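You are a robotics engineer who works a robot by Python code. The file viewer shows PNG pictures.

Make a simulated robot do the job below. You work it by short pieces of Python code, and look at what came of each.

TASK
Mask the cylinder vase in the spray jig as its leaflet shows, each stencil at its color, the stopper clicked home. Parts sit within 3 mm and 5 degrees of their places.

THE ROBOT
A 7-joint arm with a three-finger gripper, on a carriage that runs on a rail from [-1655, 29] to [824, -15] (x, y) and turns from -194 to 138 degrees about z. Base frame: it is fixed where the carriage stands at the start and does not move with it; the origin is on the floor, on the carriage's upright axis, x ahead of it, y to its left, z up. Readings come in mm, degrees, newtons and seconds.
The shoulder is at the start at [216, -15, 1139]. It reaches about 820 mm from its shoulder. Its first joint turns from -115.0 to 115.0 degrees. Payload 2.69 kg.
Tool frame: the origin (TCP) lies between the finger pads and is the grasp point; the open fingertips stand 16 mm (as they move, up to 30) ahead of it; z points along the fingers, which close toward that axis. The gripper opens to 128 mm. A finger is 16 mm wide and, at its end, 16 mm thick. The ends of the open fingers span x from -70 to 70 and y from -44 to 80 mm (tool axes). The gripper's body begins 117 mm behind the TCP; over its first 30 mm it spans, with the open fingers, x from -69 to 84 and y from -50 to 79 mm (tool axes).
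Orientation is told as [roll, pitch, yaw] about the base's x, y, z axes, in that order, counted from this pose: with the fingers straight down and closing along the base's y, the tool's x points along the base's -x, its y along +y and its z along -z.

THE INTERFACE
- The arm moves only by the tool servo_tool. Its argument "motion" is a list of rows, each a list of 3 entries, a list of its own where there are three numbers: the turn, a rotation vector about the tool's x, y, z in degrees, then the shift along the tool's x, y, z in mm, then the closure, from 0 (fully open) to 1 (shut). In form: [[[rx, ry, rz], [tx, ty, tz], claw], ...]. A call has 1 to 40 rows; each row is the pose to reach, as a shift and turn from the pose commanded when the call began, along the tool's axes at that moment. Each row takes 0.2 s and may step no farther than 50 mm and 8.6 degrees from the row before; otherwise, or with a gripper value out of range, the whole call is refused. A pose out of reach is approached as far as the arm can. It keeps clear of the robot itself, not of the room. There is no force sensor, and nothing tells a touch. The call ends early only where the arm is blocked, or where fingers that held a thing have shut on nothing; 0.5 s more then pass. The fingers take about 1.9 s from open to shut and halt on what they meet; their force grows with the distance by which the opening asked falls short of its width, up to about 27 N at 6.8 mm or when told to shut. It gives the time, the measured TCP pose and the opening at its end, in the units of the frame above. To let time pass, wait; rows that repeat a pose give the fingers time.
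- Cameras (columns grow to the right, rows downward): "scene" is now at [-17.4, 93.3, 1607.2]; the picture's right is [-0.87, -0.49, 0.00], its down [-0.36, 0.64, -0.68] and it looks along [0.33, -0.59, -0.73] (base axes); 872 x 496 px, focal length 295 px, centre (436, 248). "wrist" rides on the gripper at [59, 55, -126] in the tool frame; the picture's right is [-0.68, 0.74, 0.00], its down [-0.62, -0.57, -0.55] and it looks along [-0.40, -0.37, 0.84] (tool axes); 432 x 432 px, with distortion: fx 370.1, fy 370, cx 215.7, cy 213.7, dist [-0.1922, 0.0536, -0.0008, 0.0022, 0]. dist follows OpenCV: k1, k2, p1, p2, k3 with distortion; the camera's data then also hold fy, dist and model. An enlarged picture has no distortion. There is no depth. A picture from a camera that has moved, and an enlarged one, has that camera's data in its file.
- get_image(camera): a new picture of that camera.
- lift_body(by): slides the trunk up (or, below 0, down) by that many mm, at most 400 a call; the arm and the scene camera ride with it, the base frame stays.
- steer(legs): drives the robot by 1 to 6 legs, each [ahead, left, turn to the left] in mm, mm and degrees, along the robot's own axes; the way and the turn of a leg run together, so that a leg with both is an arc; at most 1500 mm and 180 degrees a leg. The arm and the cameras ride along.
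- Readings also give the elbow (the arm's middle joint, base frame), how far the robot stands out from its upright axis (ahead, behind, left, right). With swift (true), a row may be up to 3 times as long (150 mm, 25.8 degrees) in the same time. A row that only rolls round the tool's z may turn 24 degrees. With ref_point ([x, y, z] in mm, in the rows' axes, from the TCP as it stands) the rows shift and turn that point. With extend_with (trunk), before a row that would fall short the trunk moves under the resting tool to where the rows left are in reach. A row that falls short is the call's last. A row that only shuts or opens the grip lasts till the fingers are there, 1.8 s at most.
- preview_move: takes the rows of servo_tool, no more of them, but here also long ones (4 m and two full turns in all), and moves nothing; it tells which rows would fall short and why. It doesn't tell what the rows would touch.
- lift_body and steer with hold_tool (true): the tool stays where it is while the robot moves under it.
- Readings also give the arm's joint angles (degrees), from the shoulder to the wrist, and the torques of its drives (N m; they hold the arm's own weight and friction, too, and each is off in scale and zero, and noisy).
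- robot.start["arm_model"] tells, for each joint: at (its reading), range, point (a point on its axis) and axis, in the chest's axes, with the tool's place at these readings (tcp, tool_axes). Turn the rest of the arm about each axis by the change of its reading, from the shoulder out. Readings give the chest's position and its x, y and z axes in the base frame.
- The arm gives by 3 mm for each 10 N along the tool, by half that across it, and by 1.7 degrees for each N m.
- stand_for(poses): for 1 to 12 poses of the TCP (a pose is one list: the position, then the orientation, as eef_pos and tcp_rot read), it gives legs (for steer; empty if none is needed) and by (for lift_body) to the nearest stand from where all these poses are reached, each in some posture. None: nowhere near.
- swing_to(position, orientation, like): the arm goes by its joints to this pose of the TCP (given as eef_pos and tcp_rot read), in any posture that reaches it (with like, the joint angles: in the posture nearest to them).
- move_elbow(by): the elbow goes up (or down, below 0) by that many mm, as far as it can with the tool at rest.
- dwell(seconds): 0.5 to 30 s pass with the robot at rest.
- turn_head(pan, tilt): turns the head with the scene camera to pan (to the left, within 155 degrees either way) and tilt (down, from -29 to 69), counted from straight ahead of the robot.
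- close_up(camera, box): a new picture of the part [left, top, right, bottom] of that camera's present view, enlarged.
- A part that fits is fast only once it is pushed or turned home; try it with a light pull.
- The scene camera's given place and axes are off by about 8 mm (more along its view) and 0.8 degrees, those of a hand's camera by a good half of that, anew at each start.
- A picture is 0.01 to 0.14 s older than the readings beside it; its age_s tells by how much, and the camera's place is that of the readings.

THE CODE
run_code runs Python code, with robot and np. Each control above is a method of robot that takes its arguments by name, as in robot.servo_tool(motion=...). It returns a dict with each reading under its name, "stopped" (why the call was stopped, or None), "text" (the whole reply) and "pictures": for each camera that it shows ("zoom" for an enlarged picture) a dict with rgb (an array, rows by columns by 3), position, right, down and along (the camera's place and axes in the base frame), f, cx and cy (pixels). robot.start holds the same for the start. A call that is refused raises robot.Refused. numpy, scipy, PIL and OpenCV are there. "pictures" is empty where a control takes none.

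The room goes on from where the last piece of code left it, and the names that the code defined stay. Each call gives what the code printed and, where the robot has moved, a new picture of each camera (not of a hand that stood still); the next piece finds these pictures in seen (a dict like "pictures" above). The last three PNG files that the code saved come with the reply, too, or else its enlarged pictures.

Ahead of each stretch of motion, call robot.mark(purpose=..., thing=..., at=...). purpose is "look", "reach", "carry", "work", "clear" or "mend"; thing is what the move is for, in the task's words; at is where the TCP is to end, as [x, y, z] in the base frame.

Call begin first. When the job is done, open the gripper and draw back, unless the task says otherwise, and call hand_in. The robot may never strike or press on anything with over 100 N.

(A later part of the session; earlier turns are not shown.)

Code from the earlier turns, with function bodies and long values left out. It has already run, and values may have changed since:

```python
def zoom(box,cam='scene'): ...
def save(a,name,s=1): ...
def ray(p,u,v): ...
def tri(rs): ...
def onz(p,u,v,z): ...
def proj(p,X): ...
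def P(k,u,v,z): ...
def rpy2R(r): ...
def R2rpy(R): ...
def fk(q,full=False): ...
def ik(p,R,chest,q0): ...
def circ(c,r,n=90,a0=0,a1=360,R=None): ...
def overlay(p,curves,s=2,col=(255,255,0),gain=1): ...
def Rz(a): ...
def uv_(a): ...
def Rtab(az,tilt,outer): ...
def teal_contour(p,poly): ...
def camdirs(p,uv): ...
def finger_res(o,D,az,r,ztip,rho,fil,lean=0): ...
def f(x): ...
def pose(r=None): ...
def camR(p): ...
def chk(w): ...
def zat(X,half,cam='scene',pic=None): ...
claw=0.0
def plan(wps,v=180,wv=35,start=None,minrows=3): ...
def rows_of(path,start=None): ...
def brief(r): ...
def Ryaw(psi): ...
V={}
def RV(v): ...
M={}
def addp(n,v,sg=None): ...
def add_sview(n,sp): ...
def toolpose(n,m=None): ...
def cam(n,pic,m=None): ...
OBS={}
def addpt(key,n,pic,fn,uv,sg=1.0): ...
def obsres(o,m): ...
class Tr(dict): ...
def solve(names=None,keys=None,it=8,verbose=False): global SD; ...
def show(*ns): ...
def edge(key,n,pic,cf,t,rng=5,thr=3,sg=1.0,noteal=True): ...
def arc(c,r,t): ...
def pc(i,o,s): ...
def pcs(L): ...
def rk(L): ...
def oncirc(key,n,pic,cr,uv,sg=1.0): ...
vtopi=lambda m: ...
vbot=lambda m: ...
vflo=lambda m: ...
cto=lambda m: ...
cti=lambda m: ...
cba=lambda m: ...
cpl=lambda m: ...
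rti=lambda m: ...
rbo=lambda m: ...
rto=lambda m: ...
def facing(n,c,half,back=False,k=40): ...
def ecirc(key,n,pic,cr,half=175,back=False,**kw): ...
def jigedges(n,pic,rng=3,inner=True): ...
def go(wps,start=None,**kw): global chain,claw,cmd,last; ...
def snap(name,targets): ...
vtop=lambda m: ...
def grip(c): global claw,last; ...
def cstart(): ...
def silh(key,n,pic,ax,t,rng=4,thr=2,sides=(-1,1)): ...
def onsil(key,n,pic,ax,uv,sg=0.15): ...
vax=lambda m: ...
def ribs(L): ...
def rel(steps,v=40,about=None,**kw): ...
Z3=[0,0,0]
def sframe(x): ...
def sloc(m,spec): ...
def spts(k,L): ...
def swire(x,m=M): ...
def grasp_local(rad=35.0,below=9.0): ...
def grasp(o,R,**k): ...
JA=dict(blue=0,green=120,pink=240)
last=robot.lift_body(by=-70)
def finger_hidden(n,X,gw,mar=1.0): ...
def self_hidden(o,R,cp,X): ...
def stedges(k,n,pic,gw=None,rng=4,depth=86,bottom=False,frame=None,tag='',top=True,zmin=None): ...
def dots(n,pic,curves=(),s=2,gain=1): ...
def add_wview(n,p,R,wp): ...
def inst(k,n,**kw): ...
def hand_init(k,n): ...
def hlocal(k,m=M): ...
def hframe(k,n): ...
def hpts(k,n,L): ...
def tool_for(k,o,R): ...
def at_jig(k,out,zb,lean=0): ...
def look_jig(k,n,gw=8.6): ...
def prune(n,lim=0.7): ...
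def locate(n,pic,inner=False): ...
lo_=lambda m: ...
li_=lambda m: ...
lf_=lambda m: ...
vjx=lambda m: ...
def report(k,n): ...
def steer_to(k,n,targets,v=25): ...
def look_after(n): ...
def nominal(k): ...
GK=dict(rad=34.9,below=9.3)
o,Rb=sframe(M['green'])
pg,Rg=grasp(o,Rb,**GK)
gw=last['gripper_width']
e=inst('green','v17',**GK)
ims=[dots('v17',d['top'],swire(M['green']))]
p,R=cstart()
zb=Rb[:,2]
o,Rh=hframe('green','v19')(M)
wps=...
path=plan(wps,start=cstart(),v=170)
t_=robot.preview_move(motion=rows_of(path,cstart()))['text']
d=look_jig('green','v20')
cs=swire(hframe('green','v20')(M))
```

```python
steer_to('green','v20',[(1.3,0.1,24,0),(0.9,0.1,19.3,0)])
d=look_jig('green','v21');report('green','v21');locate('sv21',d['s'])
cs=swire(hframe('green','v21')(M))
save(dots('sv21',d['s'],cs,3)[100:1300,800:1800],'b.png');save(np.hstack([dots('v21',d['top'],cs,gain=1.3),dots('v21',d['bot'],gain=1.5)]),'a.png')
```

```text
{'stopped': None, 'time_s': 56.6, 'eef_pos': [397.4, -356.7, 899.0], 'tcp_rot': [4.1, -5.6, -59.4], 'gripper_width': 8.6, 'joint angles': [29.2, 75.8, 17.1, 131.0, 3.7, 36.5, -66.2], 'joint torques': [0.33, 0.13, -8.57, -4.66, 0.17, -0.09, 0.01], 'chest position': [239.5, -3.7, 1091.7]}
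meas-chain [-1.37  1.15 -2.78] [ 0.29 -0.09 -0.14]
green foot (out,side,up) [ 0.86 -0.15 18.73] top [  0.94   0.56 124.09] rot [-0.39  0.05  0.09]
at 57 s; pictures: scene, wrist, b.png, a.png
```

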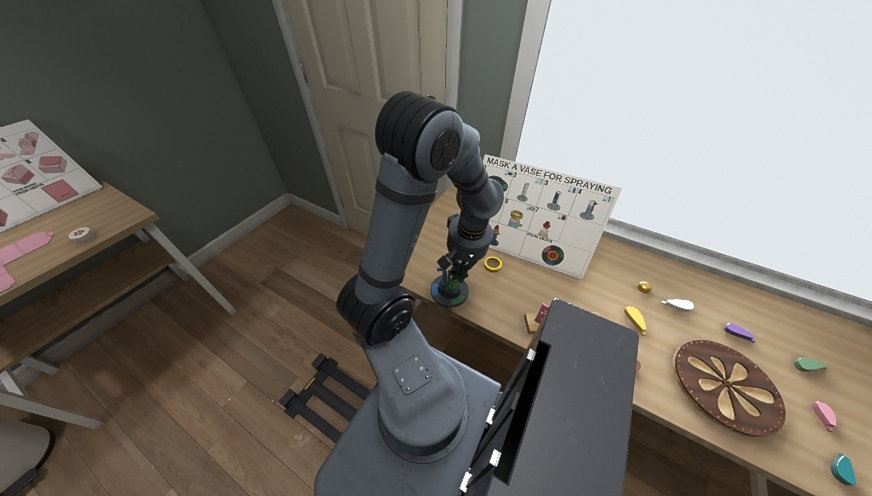

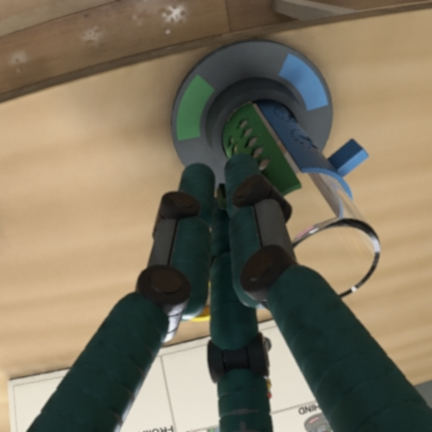

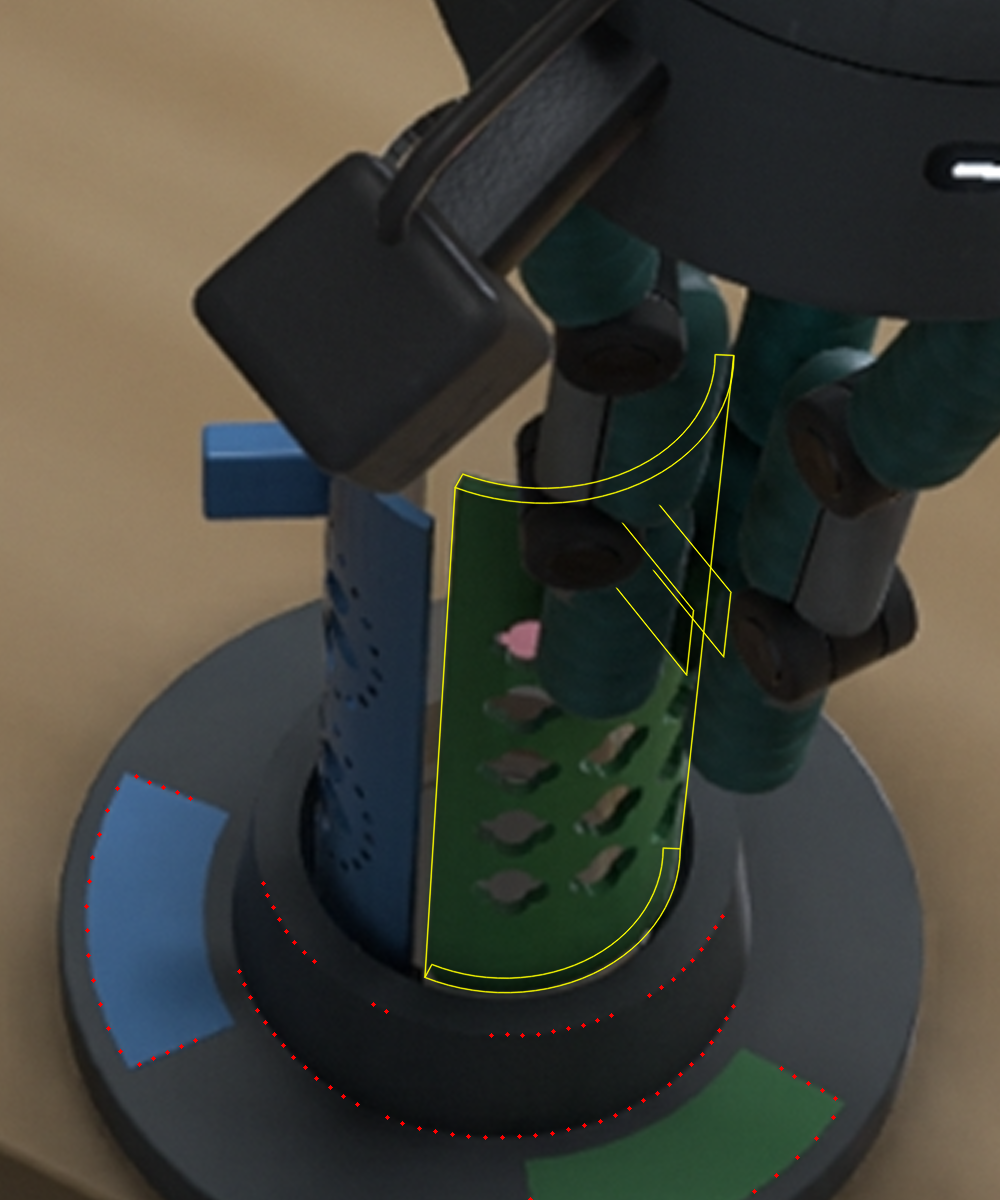

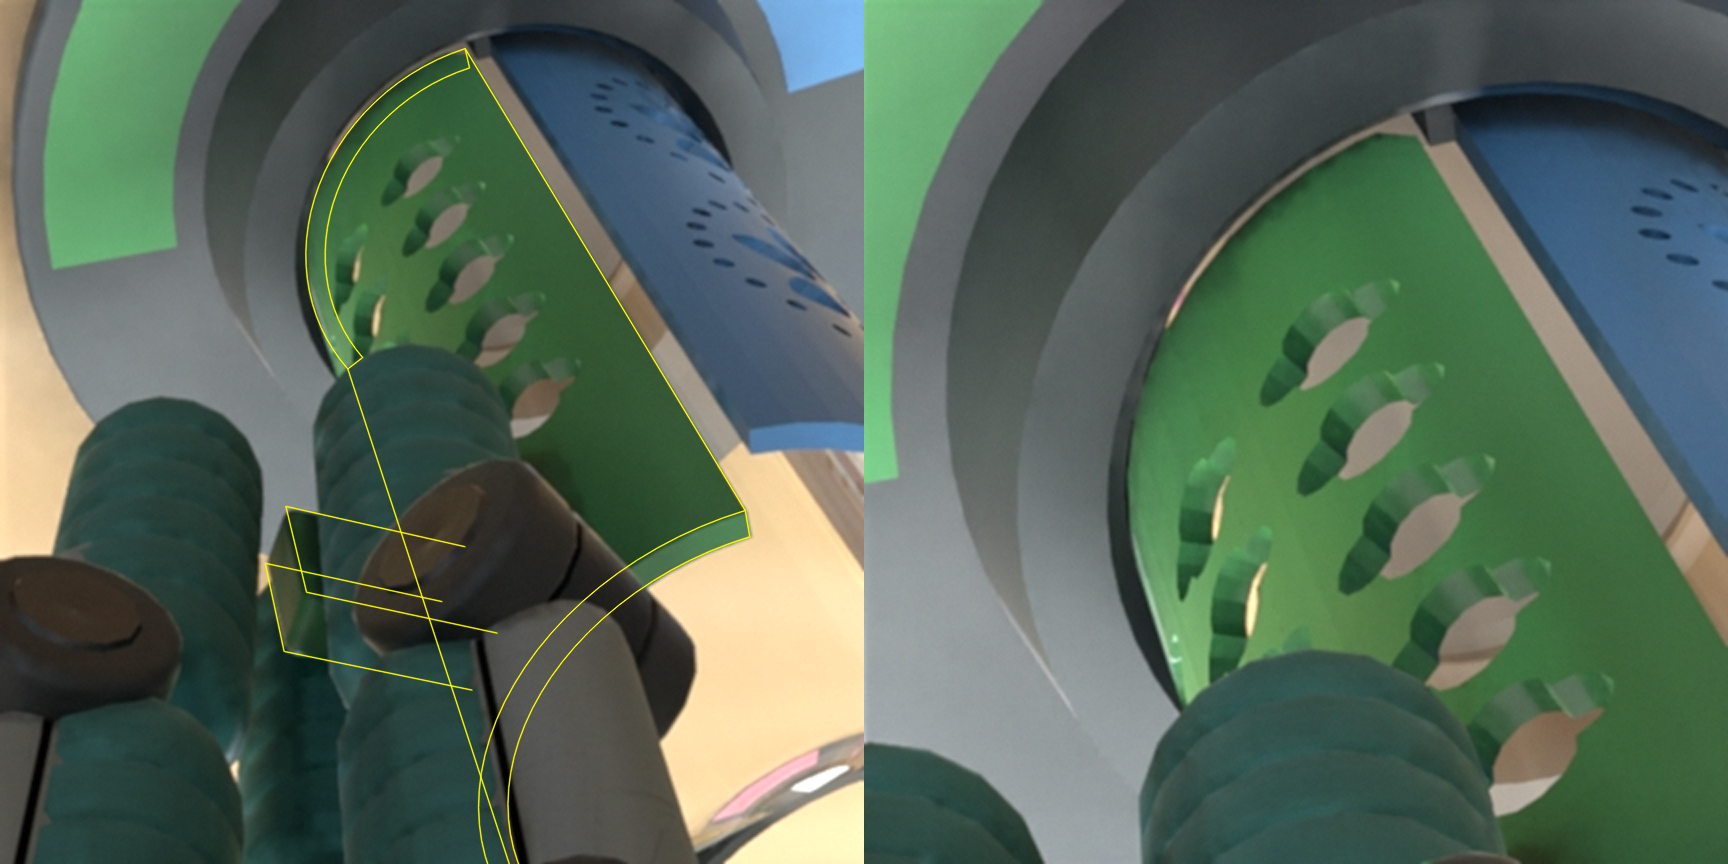

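```python
steer_to('green','v21',[(0.35,0,16.8,0.1),(0.2,0,7.6,0.1)],v=14)
d=look_jig('green','v22');report('green','v22');locate('sv22',d['s'])
cs=swire(hframe('green','v22')(M))
save(dots('sv22',d['s'],cs,3)[100:1300,800:1800],'b.png');save(np.hstack([dots('v22',d['top'],cs,gain=1.3),dots('v22',d['bot'],gain=1.5)]),'a.png')
```

```text
{'stopped': None, 'time_s': 58.2, 'eef_pos': [398.0, -354.8, 888.0], 'tcp_rot': [3.5, -6.0, -59.3], 'gripper_width': 8.6, 'joint angles': [28.2, 76.7, 18.6, 132.2, 6.2, 32.6, -66.8], 'joint torques': [-0.19, -0.13, -8.31, -4.47, 0.18, -0.13, 0.07], 'chest position': [239.4, -3.6, 1091.7]}
meas-chain [-1.55  2.8  -2.63] [ 0.    0.08 -0.02]
green foot (out,side,up) [0.06 0.46 8.98] top [  0.52  -0.3  114.34] rot [0.41 0.25 0.04]
at 58 s; pictures: scene, wrist, b.png, a.png
```

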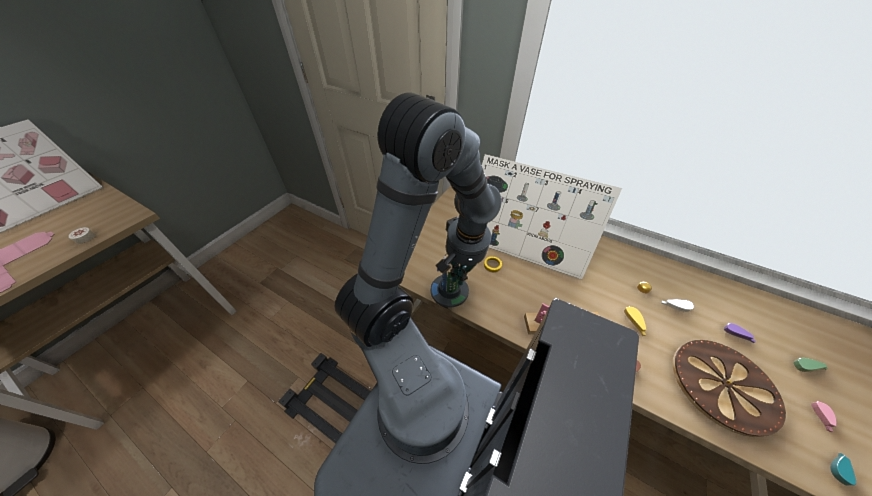

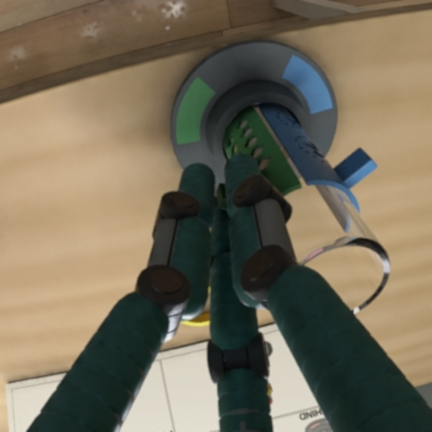

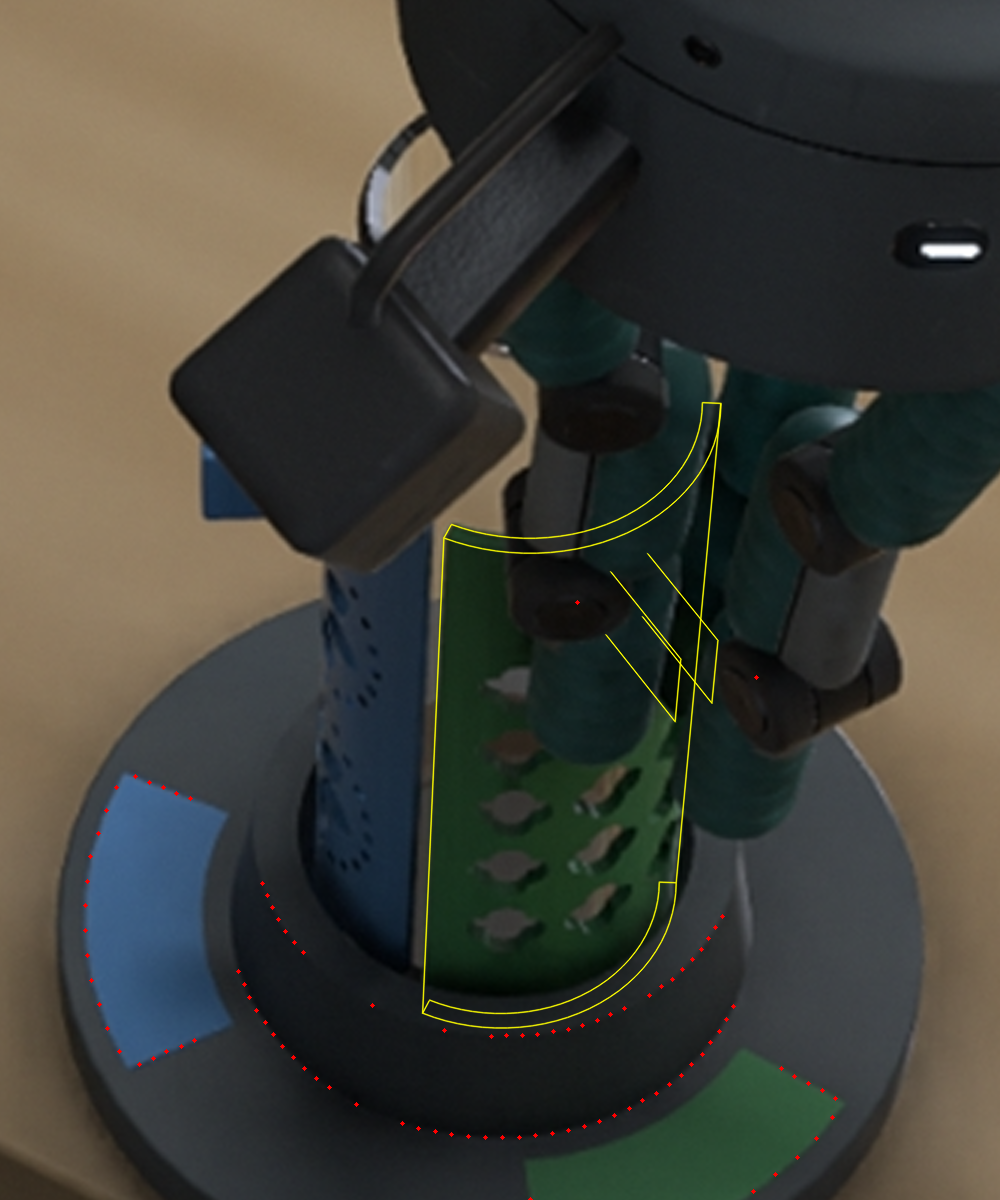

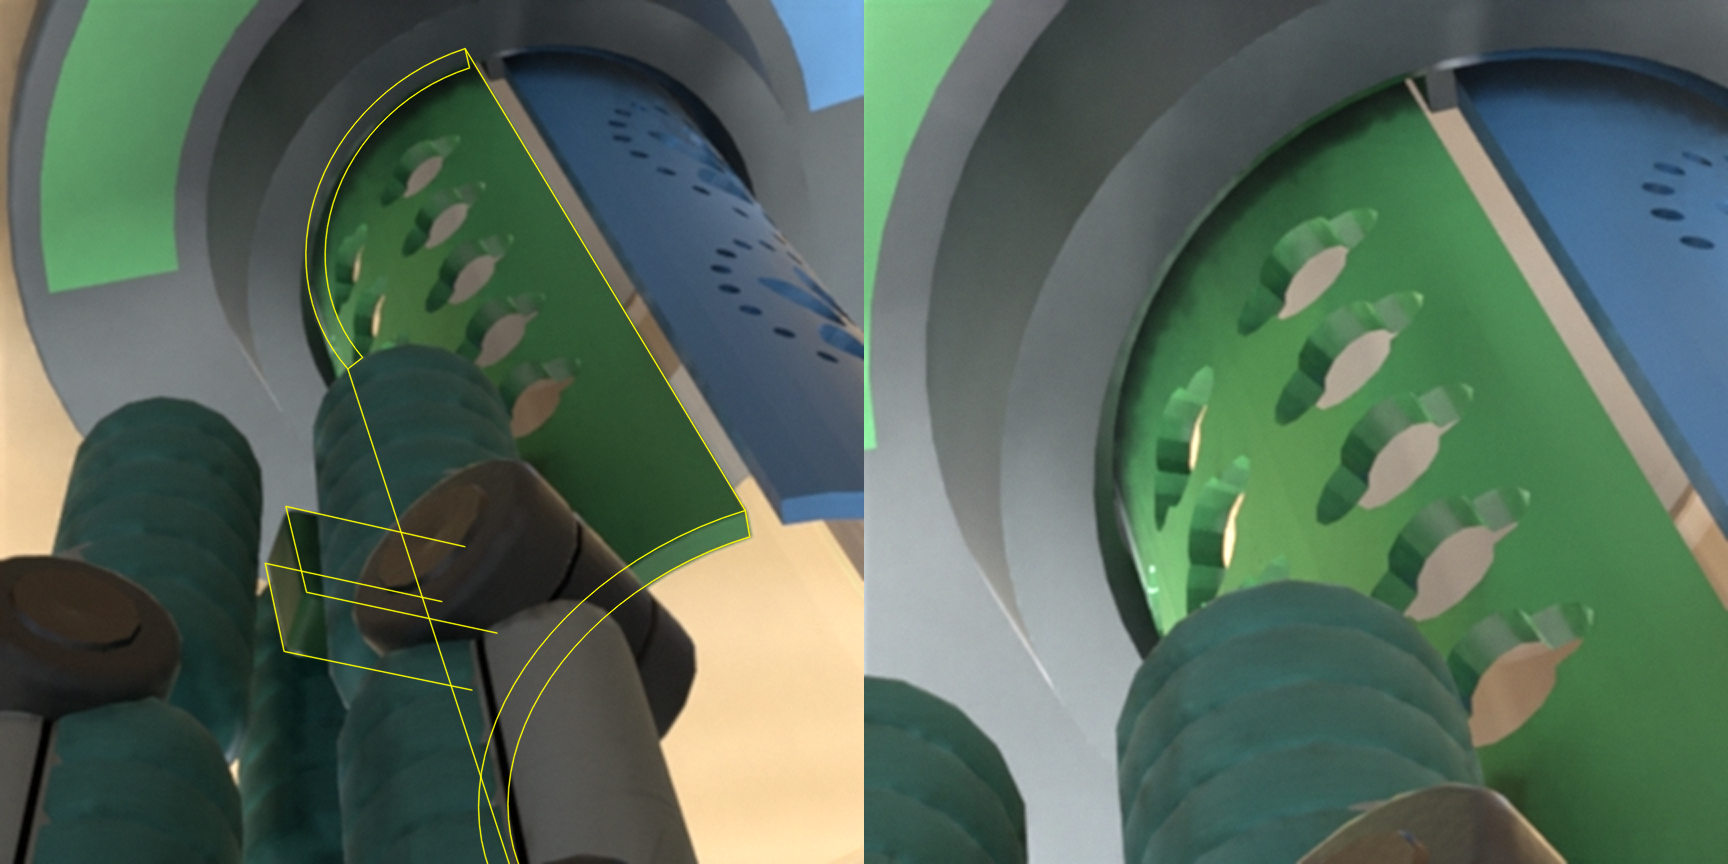

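```python
u=uv_(M['jig'][3]+120)
rel([(-0.2*u+[0,0,-0.9],Z3,claw)],v=10,minrows=1)
p,R=cstart()
robot.mark(purpose='clear',thing='green stencil',at=(p+30*u+[0,0,45]).tolist())
grip(0.84)
rel([(9*u+[0,0,20],Z3,0.84),(30*u+[0,0,45],Z3,0.79)],v=80)
d=look_after('v23');cs=nominal('blue')+nominal('green')
save(dots('sv23',d['s'],cs,3)[100:1300,800:1800],'b.png');save(np.hstack([dots('v23',d['top'],cs,gain=1.3),dots('v23',d['jig'],gain=1.3)]),'a.png')
for outer,rot in (('B',0),('C',120)):
    Rr=Rz(rot)
    pg,Rg=grasp(*sframe(M['pink']),**GK);print(outer,R2rpy(Rg@Rr))
    L_=[(pg,Rg@Rr,.8),(pg+[0,0,45],Rg@Rr,.8)]
    for o,a in (([280,-450,915],190),([434,-440,912],270.3),([434,-381,907],270.3),([433.8,-375.6,885],270.3)):
        a_,b_=grasp(np.array(o,float),Rz(a),**GK);L_.append((a_,b_@Rr,.8))
    print(robot.preview_move(motion=rows_of(L_,cstart()))['text'])
```

```text
{'stopped': None, 'time_s': 58.8, 'eef_pos': [398.1, -355.0, 888.0], 'tcp_rot': [3.5, -6.0, -59.3], 'gripper_width': 8.6, 'joint angles': [28.1, 76.8, 18.8, 132.2, 6.4, 32.3, -66.8], 'joint torques': [-0.02, 0.11, -8.39, -4.44, 0.14, -0.1, 0.0], 'chest position': [239.4, -3.7, 1091.7]}
meas-chain [-1.63  2.7  -1.73] [ 0.    0.08 -0.02]
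{'stopped': None, 'time_s': 59.6, 'eef_pos': [398.1, -354.9, 888.0], 'tcp_rot': [3.5, -6.0, -59.3], 'gripper_width': 20.3, 'joint angles': [28.1, 76.8, 18.8, 132.3, 6.4, 32.3, -66.8], 'joint torques': [0.65, -0.2, -8.4, -4.59, 0.11, -0.01, 0.05], 'chest position': [239.4, -3.7, 1091.7]}
{'stopped': None, 'time_s': 61.2, 'eef_pos': [372.6, -341.2, 933.7], 'tcp_rot': [3.5, -6.2, -59.4], 'gripper_width': 25.7, 'joint angles': [32.2, 78.7, 8.9, 132.2, -0.2, 44.6, -72.2], 'joint torques': [0.55, -0.51, -6.89, -5.39, 0.05, 0.08, 0.09], 'chest position': [239.3, -3.8, 1091.7]}
meas-chain [-1.01  1.67 -1.01] [-0.17 -0.03 -0.12]
B [  5.11  -9.03 -89.66]
every row is in reach
C [  5.34   8.89 151.16]
every row is in reach
at 61 s; pictures: scene, wrist, b.png, a.png
```

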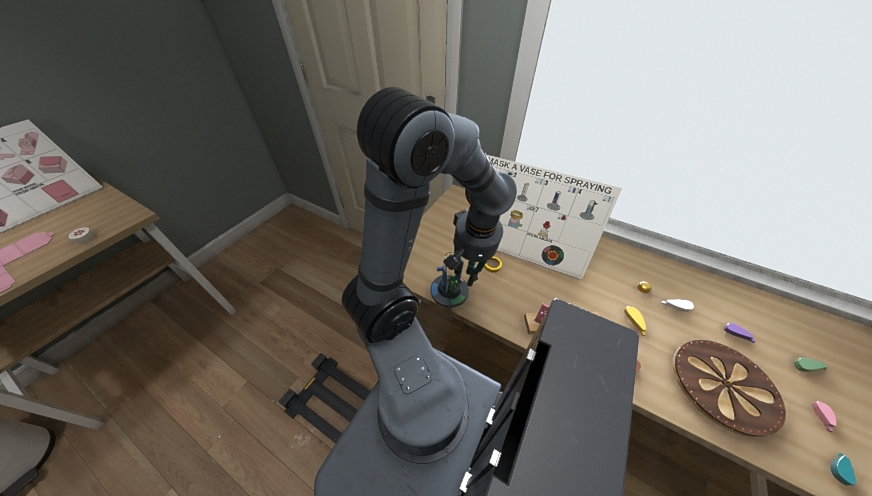

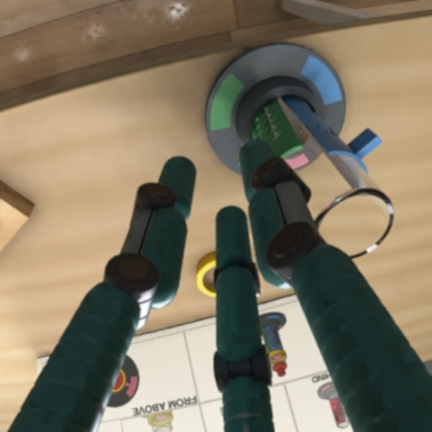

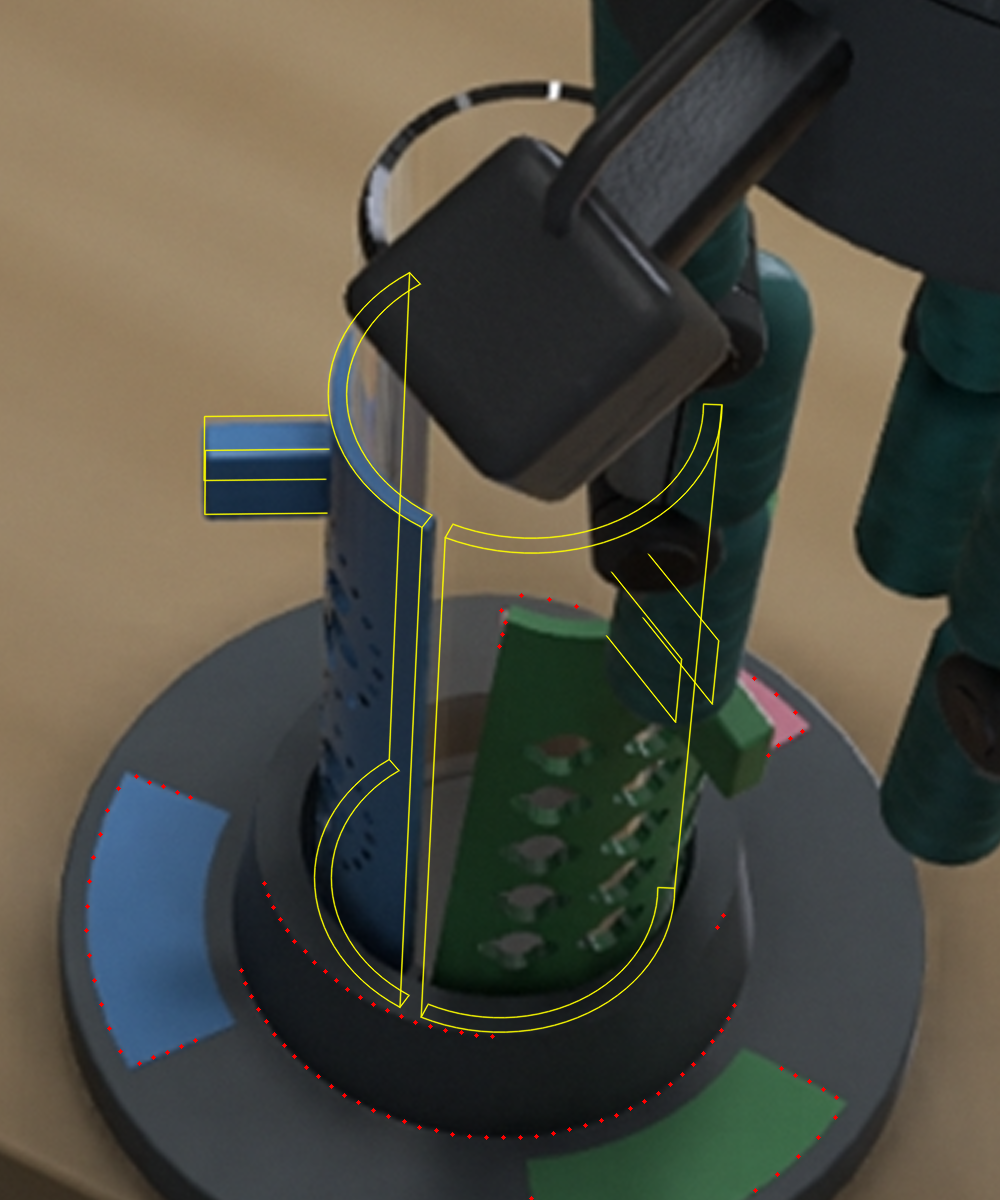

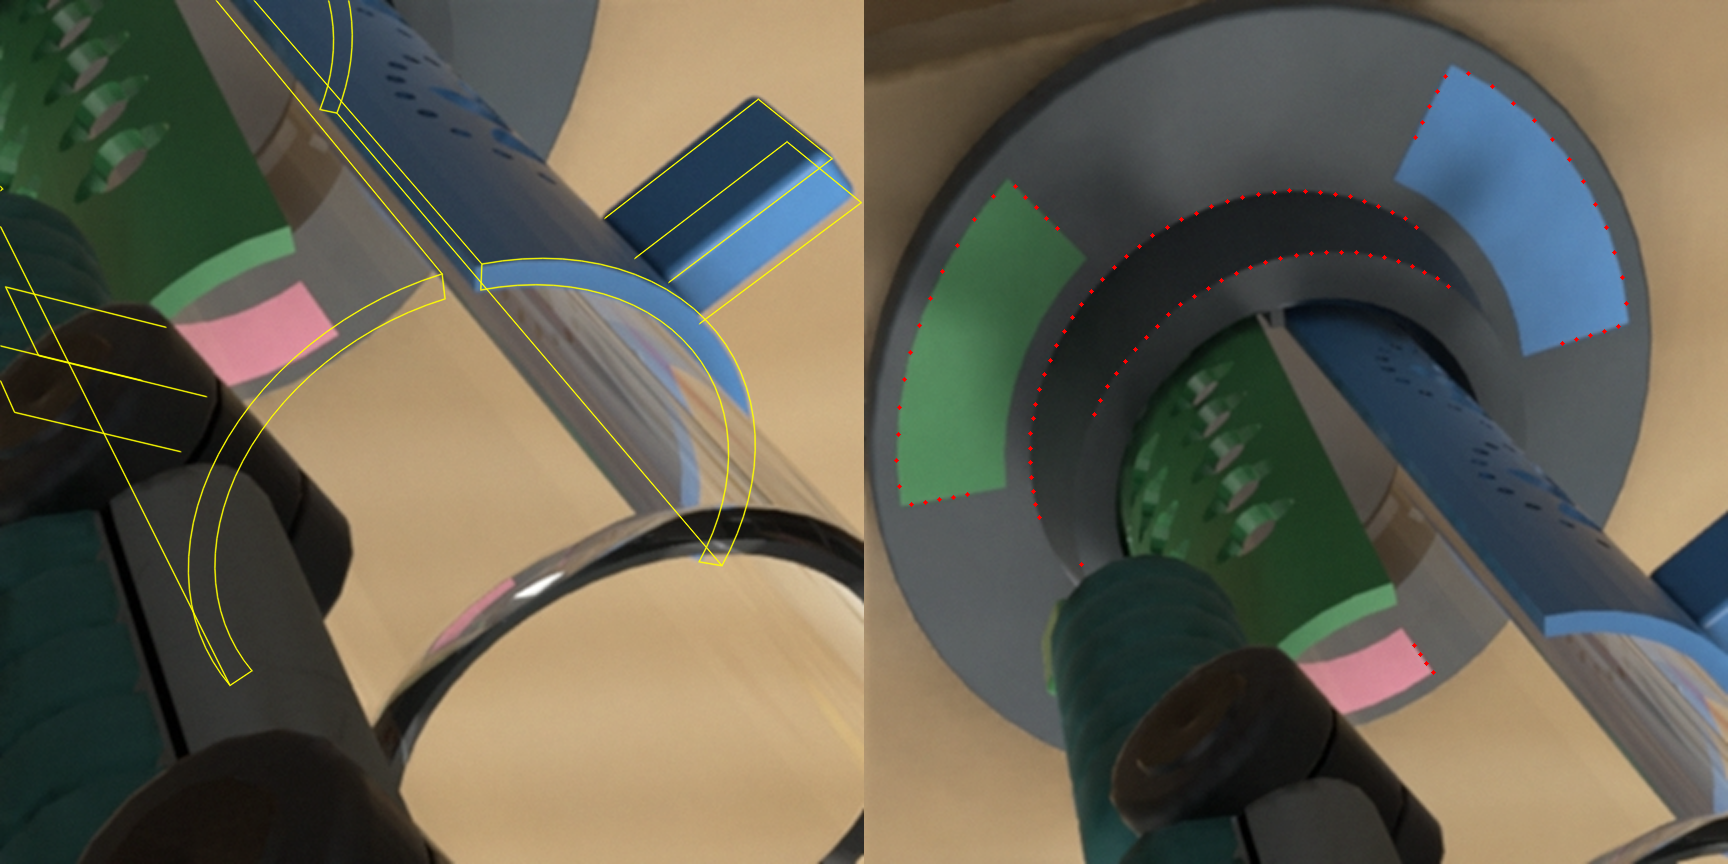

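```python
def placed(k):
    def f(m):
        x=m[k];a=m['jig'][3]+JA[k.split('-')[0]];R=Rz(a)@RV(x[3:]);f0=m['jig'][:3]+Rz(a)@(x[:3]+[23.5,0,8.1])
        return f0-R@[23.5,0,-m['sten'][3]],R
    return f
def fpts(fr,L):
    def f(m):
        o,R=fr(m);return np.array([o+R@sloc(m,l) for l in L])
    return f
addp('green-1',[0,0,0,0,8,0],[1,1,3,3,10,3]);fr=placed('green-1')
addpt('green-1_v23','v23',d['top'],fpts(fr,[('o',-1),('i',-1)]),np.array([(291,226),(295,251)])/2,.6)
addpt('green-1_sv23','sv23',d['s'],fpts(fr,[('o',-1),('i',-1),('t',1,-1,1),('t',1,1,1)]),(np.array([(505,618),(512,605),(727,797),(763,782)])+[800,100])/3,.6)
solve(['green-1']);show('green-1')
for rng in (4,2.5):
    stedges('green-1','v23',d['jig'],25.7,rng,depth=90,frame=fr);stedges('green-1','sv23',d['s'],None,rng*.6,depth=90,frame=fr,top=False);OBS.pop('green-1.side1_sv23',None);solve(['green-1'])
show('green-1')
addp('blue-1',np.zeros(6),[1,1,3,3,3,3]);fb=placed('blue-1')
for rng in (5,2.5):
    stedges('blue-1','v23',d['top'],25.7,rng,depth=90,frame=fb);stedges('blue-1','v15',V['v15']['top'],23.7,rng,depth=90,frame=fb);stedges('blue-1','sv15',V['v15']['s'],None,rng*.6,depth=90,frame=fb);solve(['blue-1'])
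show('blue-1')
cs=swire(fr(M))+swire(fb(M))
save(dots('sv23',d['s'],cs,3)[100:1300,800:1800],'b.png');save(np.hstack([dots('v23',d['top'],cs,gain=1.3),dots('v23',d['jig'],cs,gain=1.3)]),'a.png')
zl=zoom([575,192,608,224]);save(zl['rgb'],'c.png',1.5)
```

```text
green-1 [ 0.61  0.43 -0.55  0.43  6.87  1.75] +- [0.86 0.91 1.38 0.56 0.64 0.76]
green-1 [ 0.31 -0.08 -0.37  0.2   7.1   1.82] +- [0.72 0.68 1.31 0.48 0.55 0.69]
blue-1 [-0.11  0.36 -0.82  0.24  0.05  1.07] +- [0.08 0.16 0.05 0.1  0.05 0.09]
at 61 s; pictures: b.png, a.png, c.png
```

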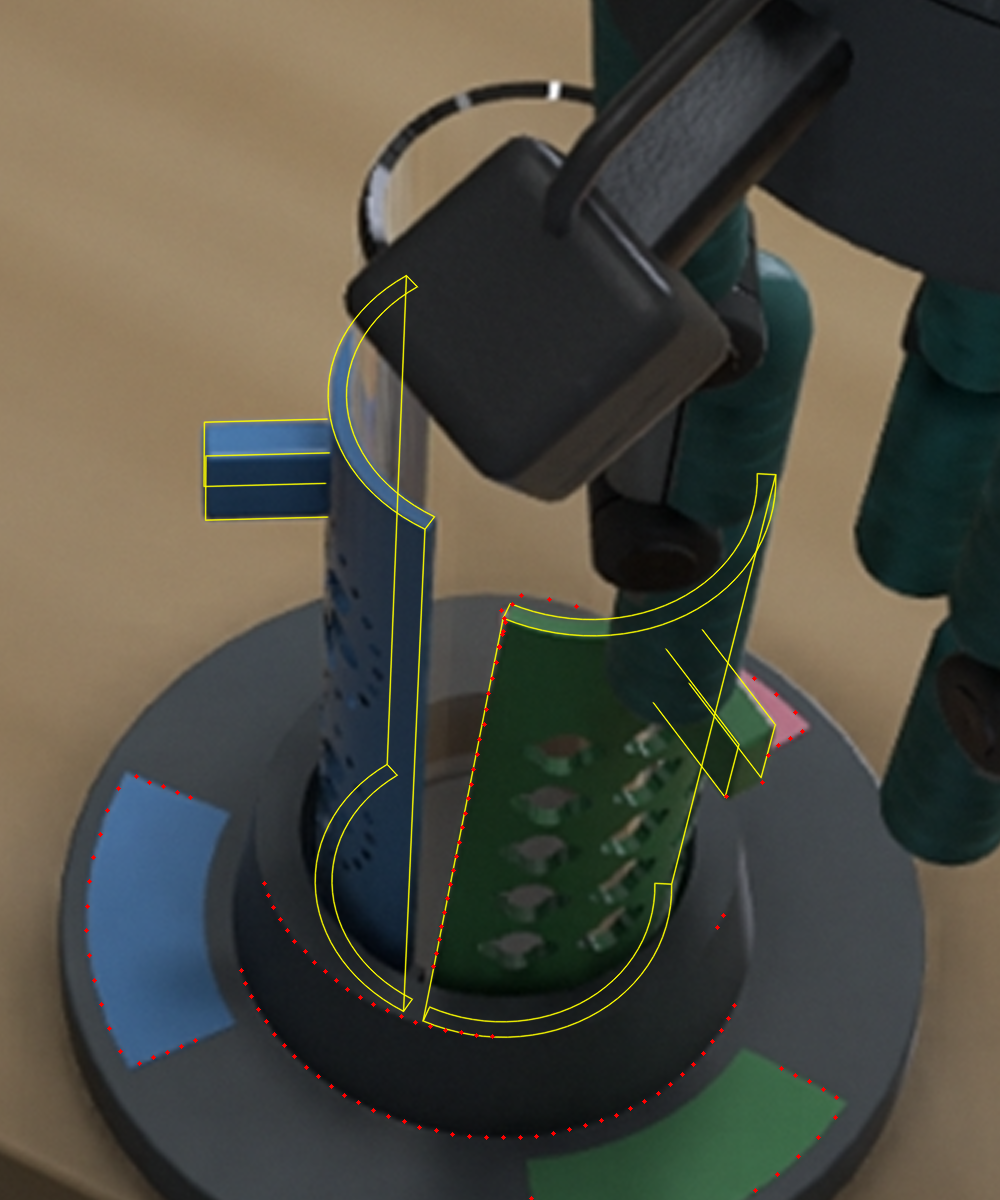

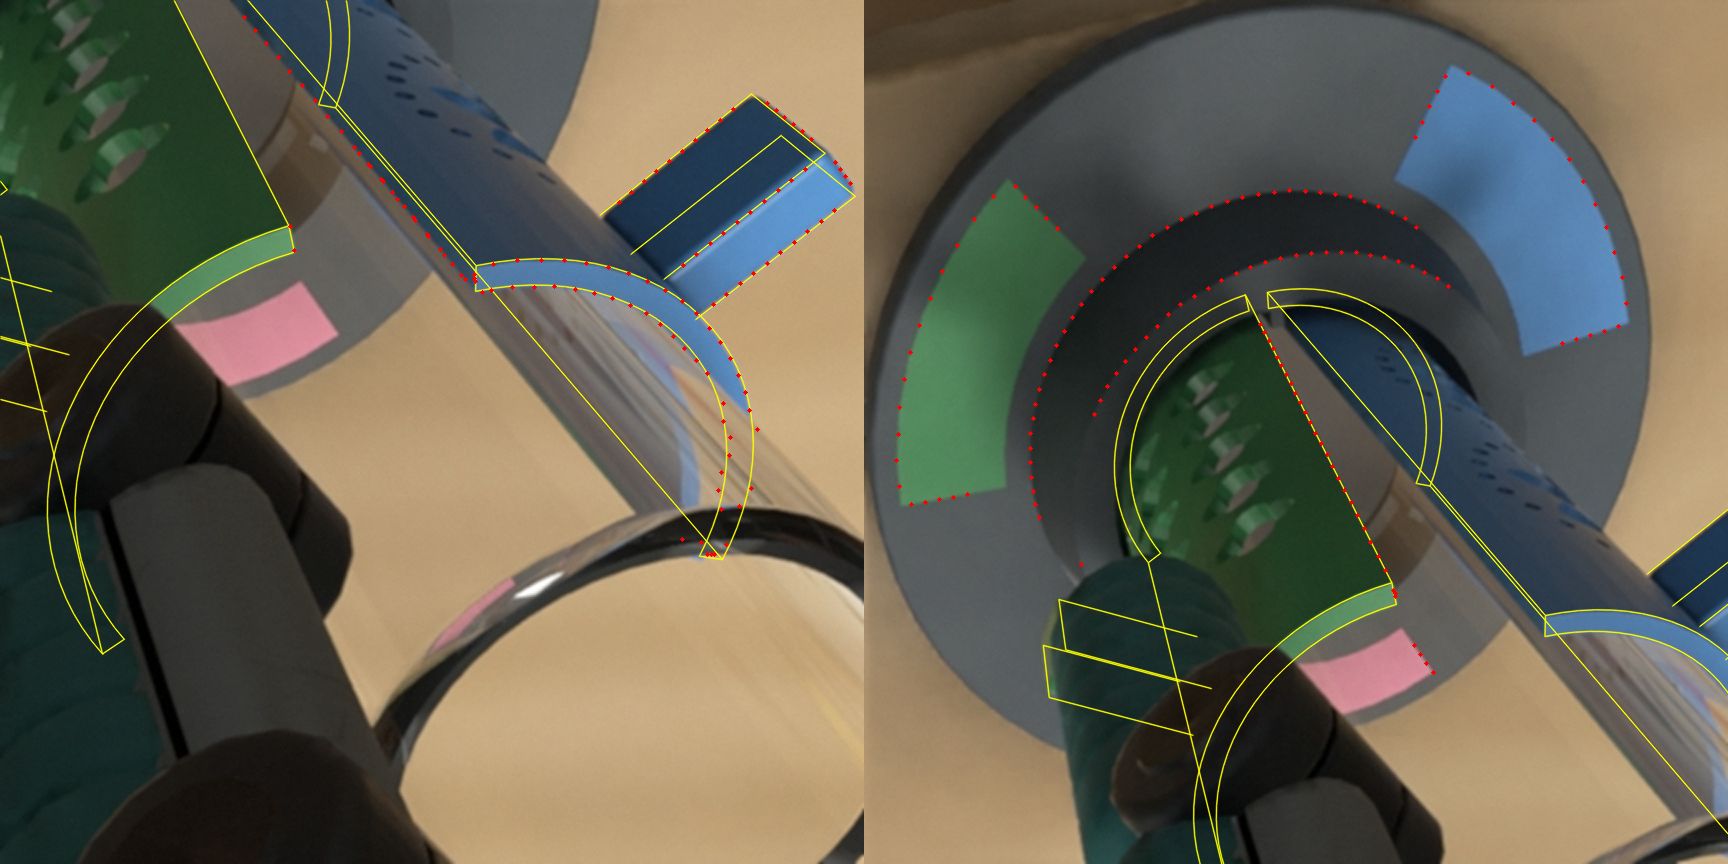

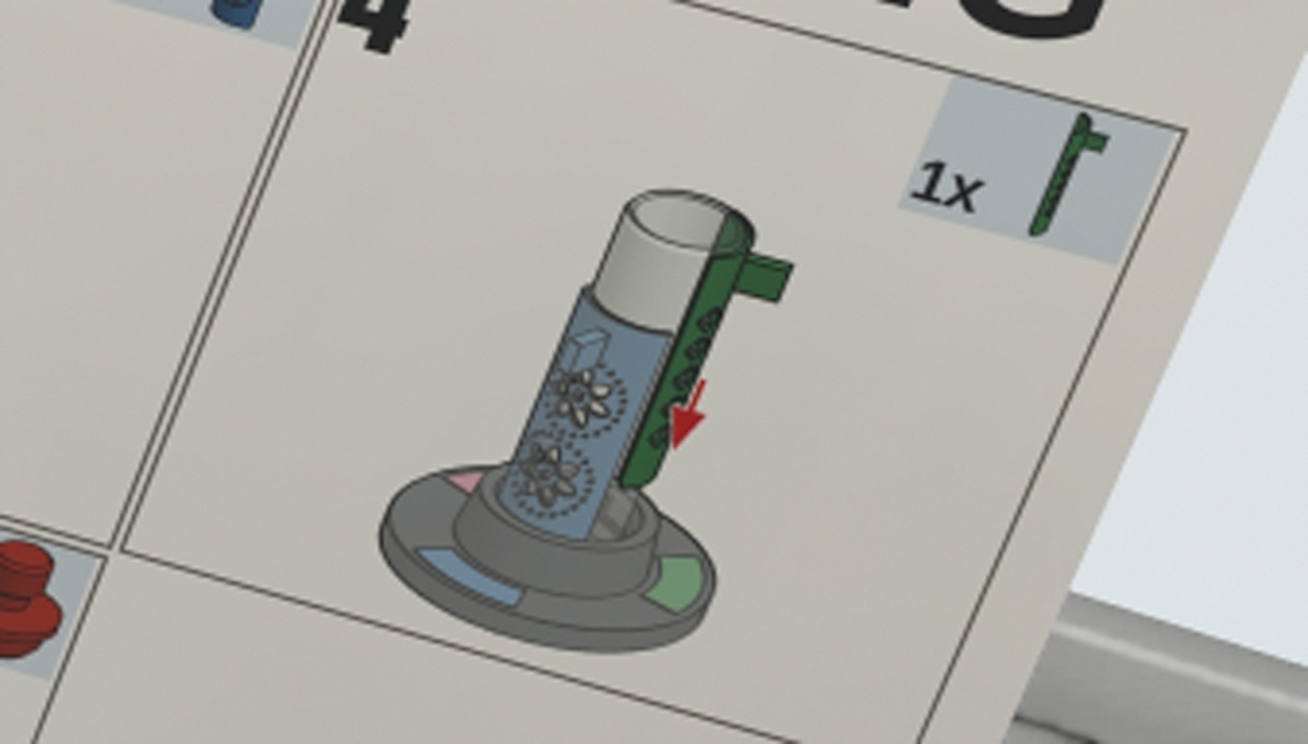

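```python
FLOOR=7.3
a=M['jig'][3]+120;u=uv_(a)
pn,Rn=grasp(M['jig'][:3]+[0,0,FLOOR+M['sten'][3]],Rz(a),**GK)
robot.mark(purpose='mend',thing='green stencil',at=pn.tolist())
go([(pn+16*u+[0,0,2],Rn,claw,60),(pn+11*u,Rn,claw,20),(pn-0.7*u,Rn,claw,9)],start=toolpose('v23'))
d=look_after('v24');d['jig']=zat(M['jig'][:3]+[0,0,8],105,'wrist',cam('v24',d['w']));locate('v24',d['jig']);d['top']=zat(M['jig'][:3]+[0,0,85]+10*u,75,'wrist',cam('v24',d['w']))
print('hand from nominal',Rz(a).T@(toolpose('v24')[0]-pn))
addp('green-2',[0,0,-0.8,0,0.3,1],[.5,.5,1,1,3,2]);fr=placed('green-2')
for rng in (8,4,2.5):
    stedges('green-2','v24',d['top'],25.7,rng,depth=90,frame=fr);stedges('green-2','sv24',d['s'],None,rng*.5,depth=90,frame=fr,top=False);OBS.pop('green-2.side1_sv24',None);solve(['green-2'])
show('green-2');cs=swire(fr(M))+swire(fb(M))
save(dots('sv24',d['s'],cs,3)[100:1300,800:1800],'b.png');save(np.hstack([dots('v24',d['top'],cs,gain=1.3),dots('v24',d['jig'],gain=1.3)]),'a.png')
```

```text
{'stopped': None, 'time_s': 64.0, 'eef_pos': [397.7, -354.9, 886.2], 'tcp_rot': [4.2, -6.9, -59.9], 'gripper_width': 25.7, 'joint angles': [28.8, 77.5, 18.6, 133.0, 9.0, 32.1, -70.0], 'joint torques': [0.55, -0.01, -8.32, -4.64, 0.17, -0.04, 0.02], 'chest position': [239.4, -3.7, 1091.7]}
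meas-chain [-0.29  1.48 -3.57] [-0.04 -0.15  0.02]
hand from nominal [-0.61 -0.   -1.65]
green-2 [-0.26  0.11 -1.14 -0.21  0.03  1.99] +- [0.38 0.3  0.55 0.28 0.22 1.15]
at 64 s; pictures: scene, wrist, b.png, a.png
```

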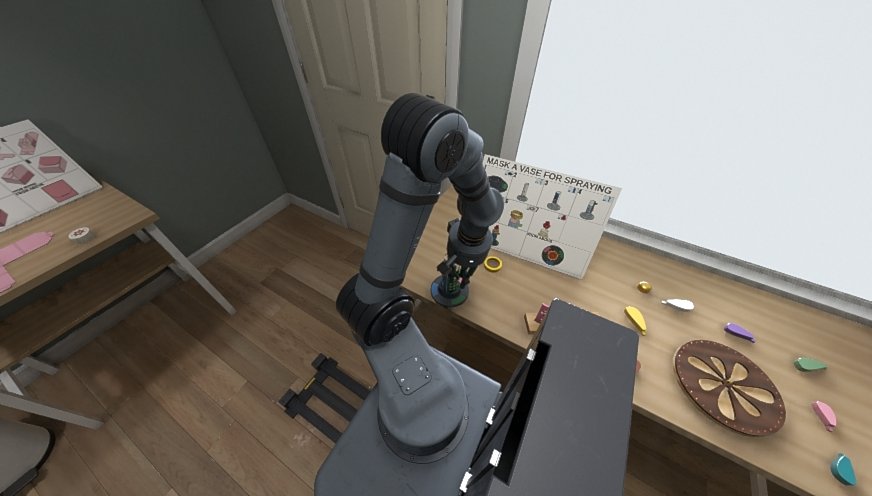

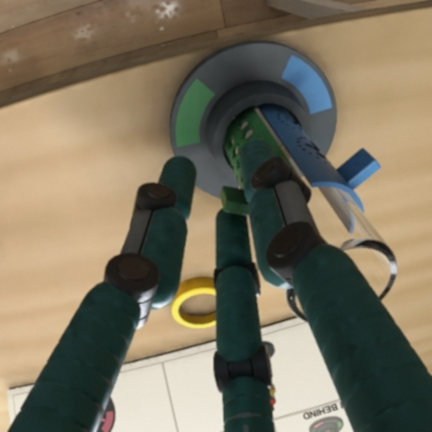

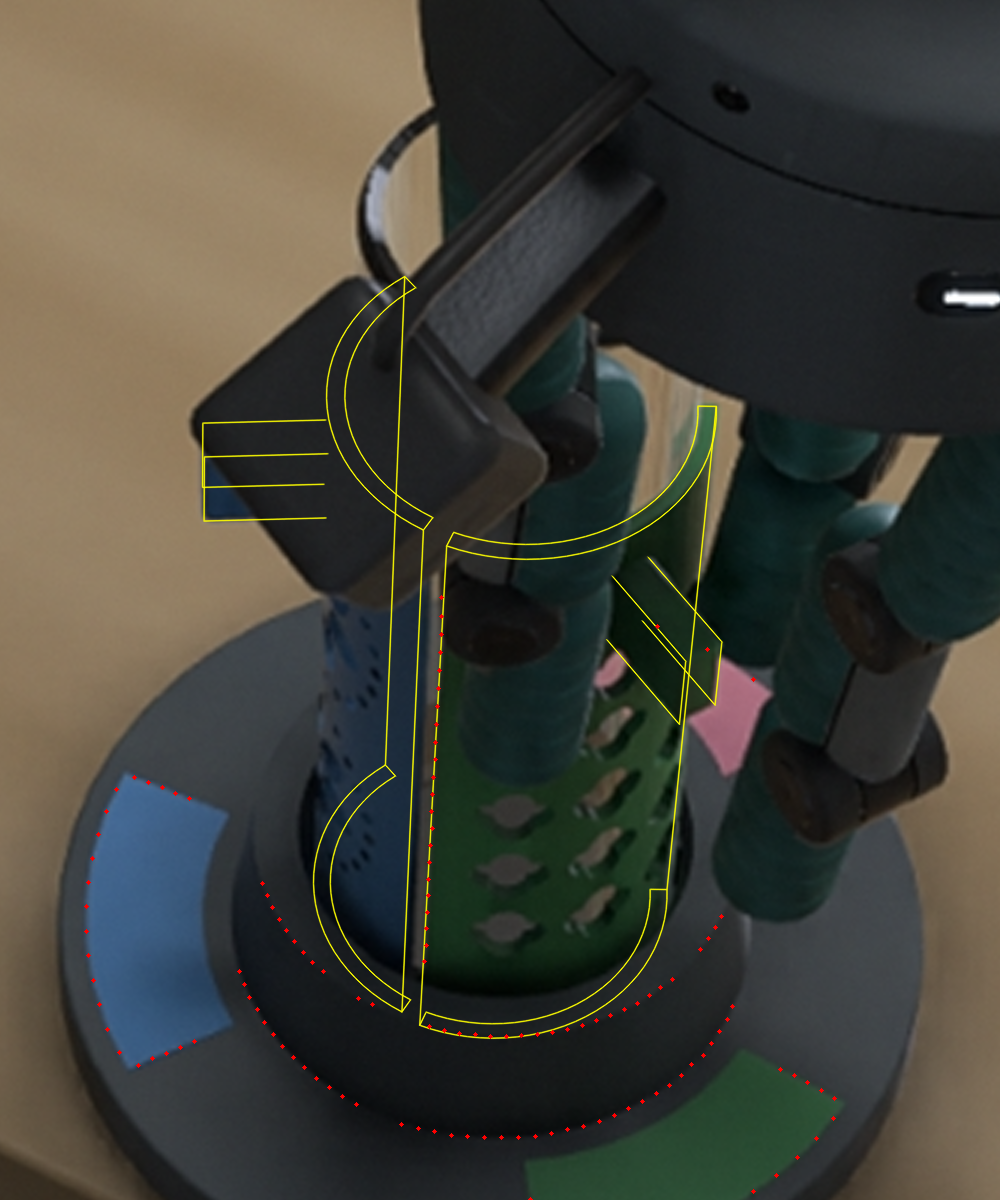

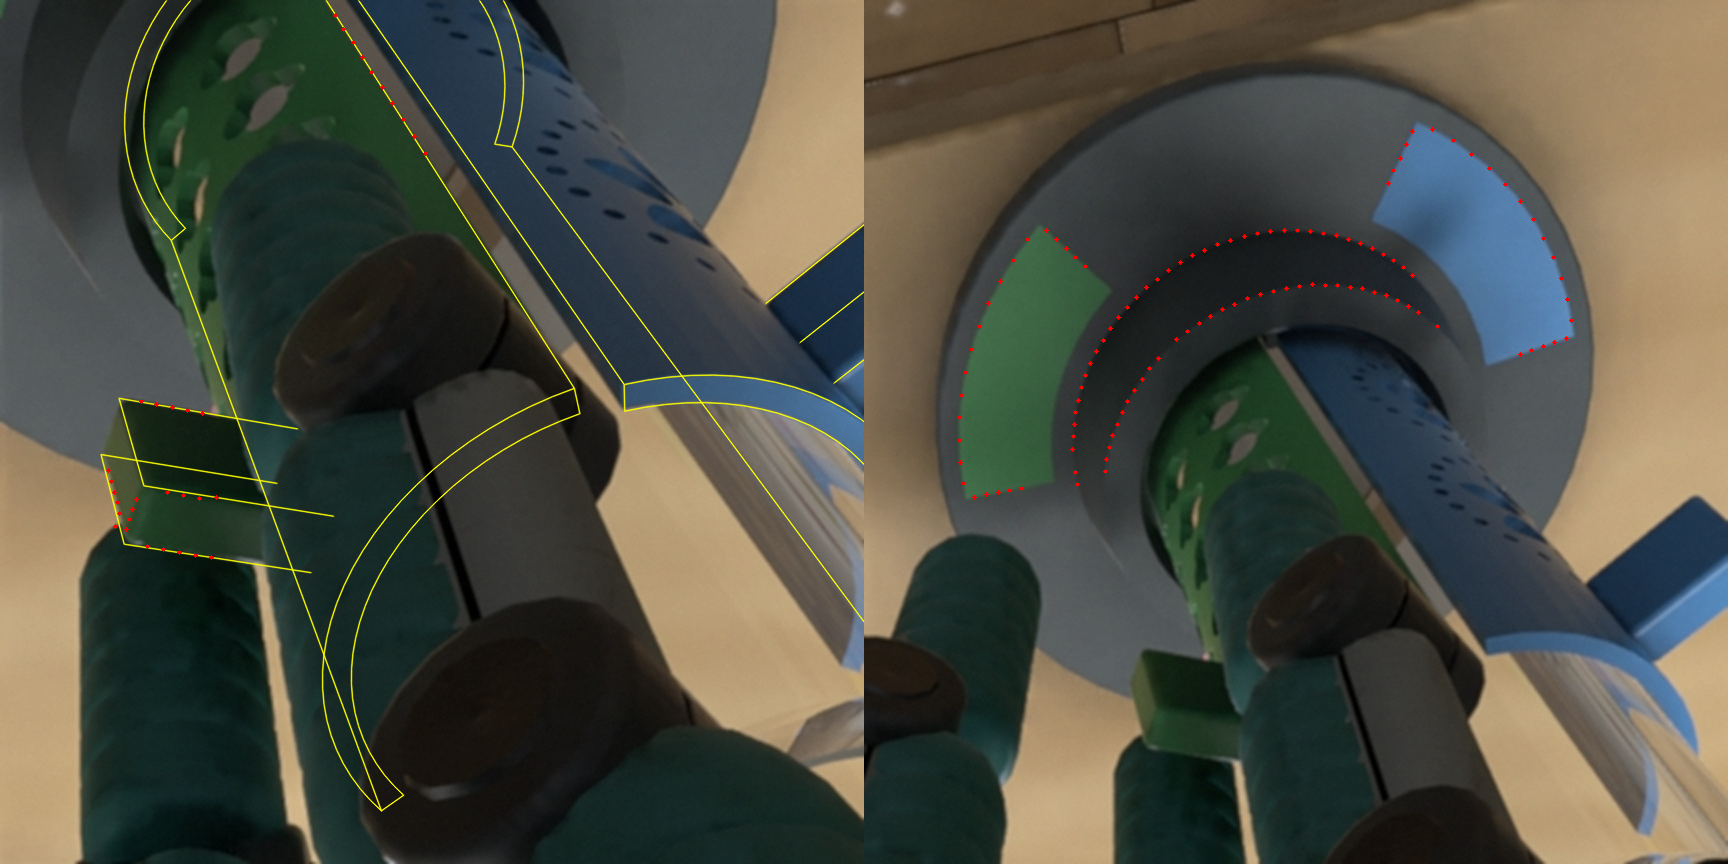

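```python
p,R=cstart()
robot.mark(purpose='clear',thing='green stencil',at=(p+45*u+[0,0,35]).tolist())
go([(p+7*u+[0,0,1],R,claw,25),(p+45*u+[0,0,35],R,claw,80)],start=(p,R))
d=look_after('v25');cs=swire(fr(M))+swire(fb(M))
save(dots('sv25',d['s'],cs,3)[100:1300,800:1800],'b.png');save(np.hstack([dots('v25',d['top'],cs,gain=1.3),dots('v25',d['jig'],gain=1.3)]),'a.png')
```

```text
{'stopped': None, 'time_s': 65.9, 'eef_pos': [356.8, -331.0, 922.4], 'tcp_rot': [4.2, -7.0, -59.9], 'gripper_width': 25.7, 'joint angles': [33.7, 82.2, 9.6, 135.0, 3.3, 41.6, -78.2], 'joint torques': [0.47, -0.59, -6.97, -5.12, 0.06, 0.13, 0.1], 'chest position': [239.4, -3.7, 1091.7]}
meas-chain [-2.07  3.13 -2.36] [-0.12 -0.2   0.02]
at 66 s; pictures: scene, wrist, b.png, a.png
```

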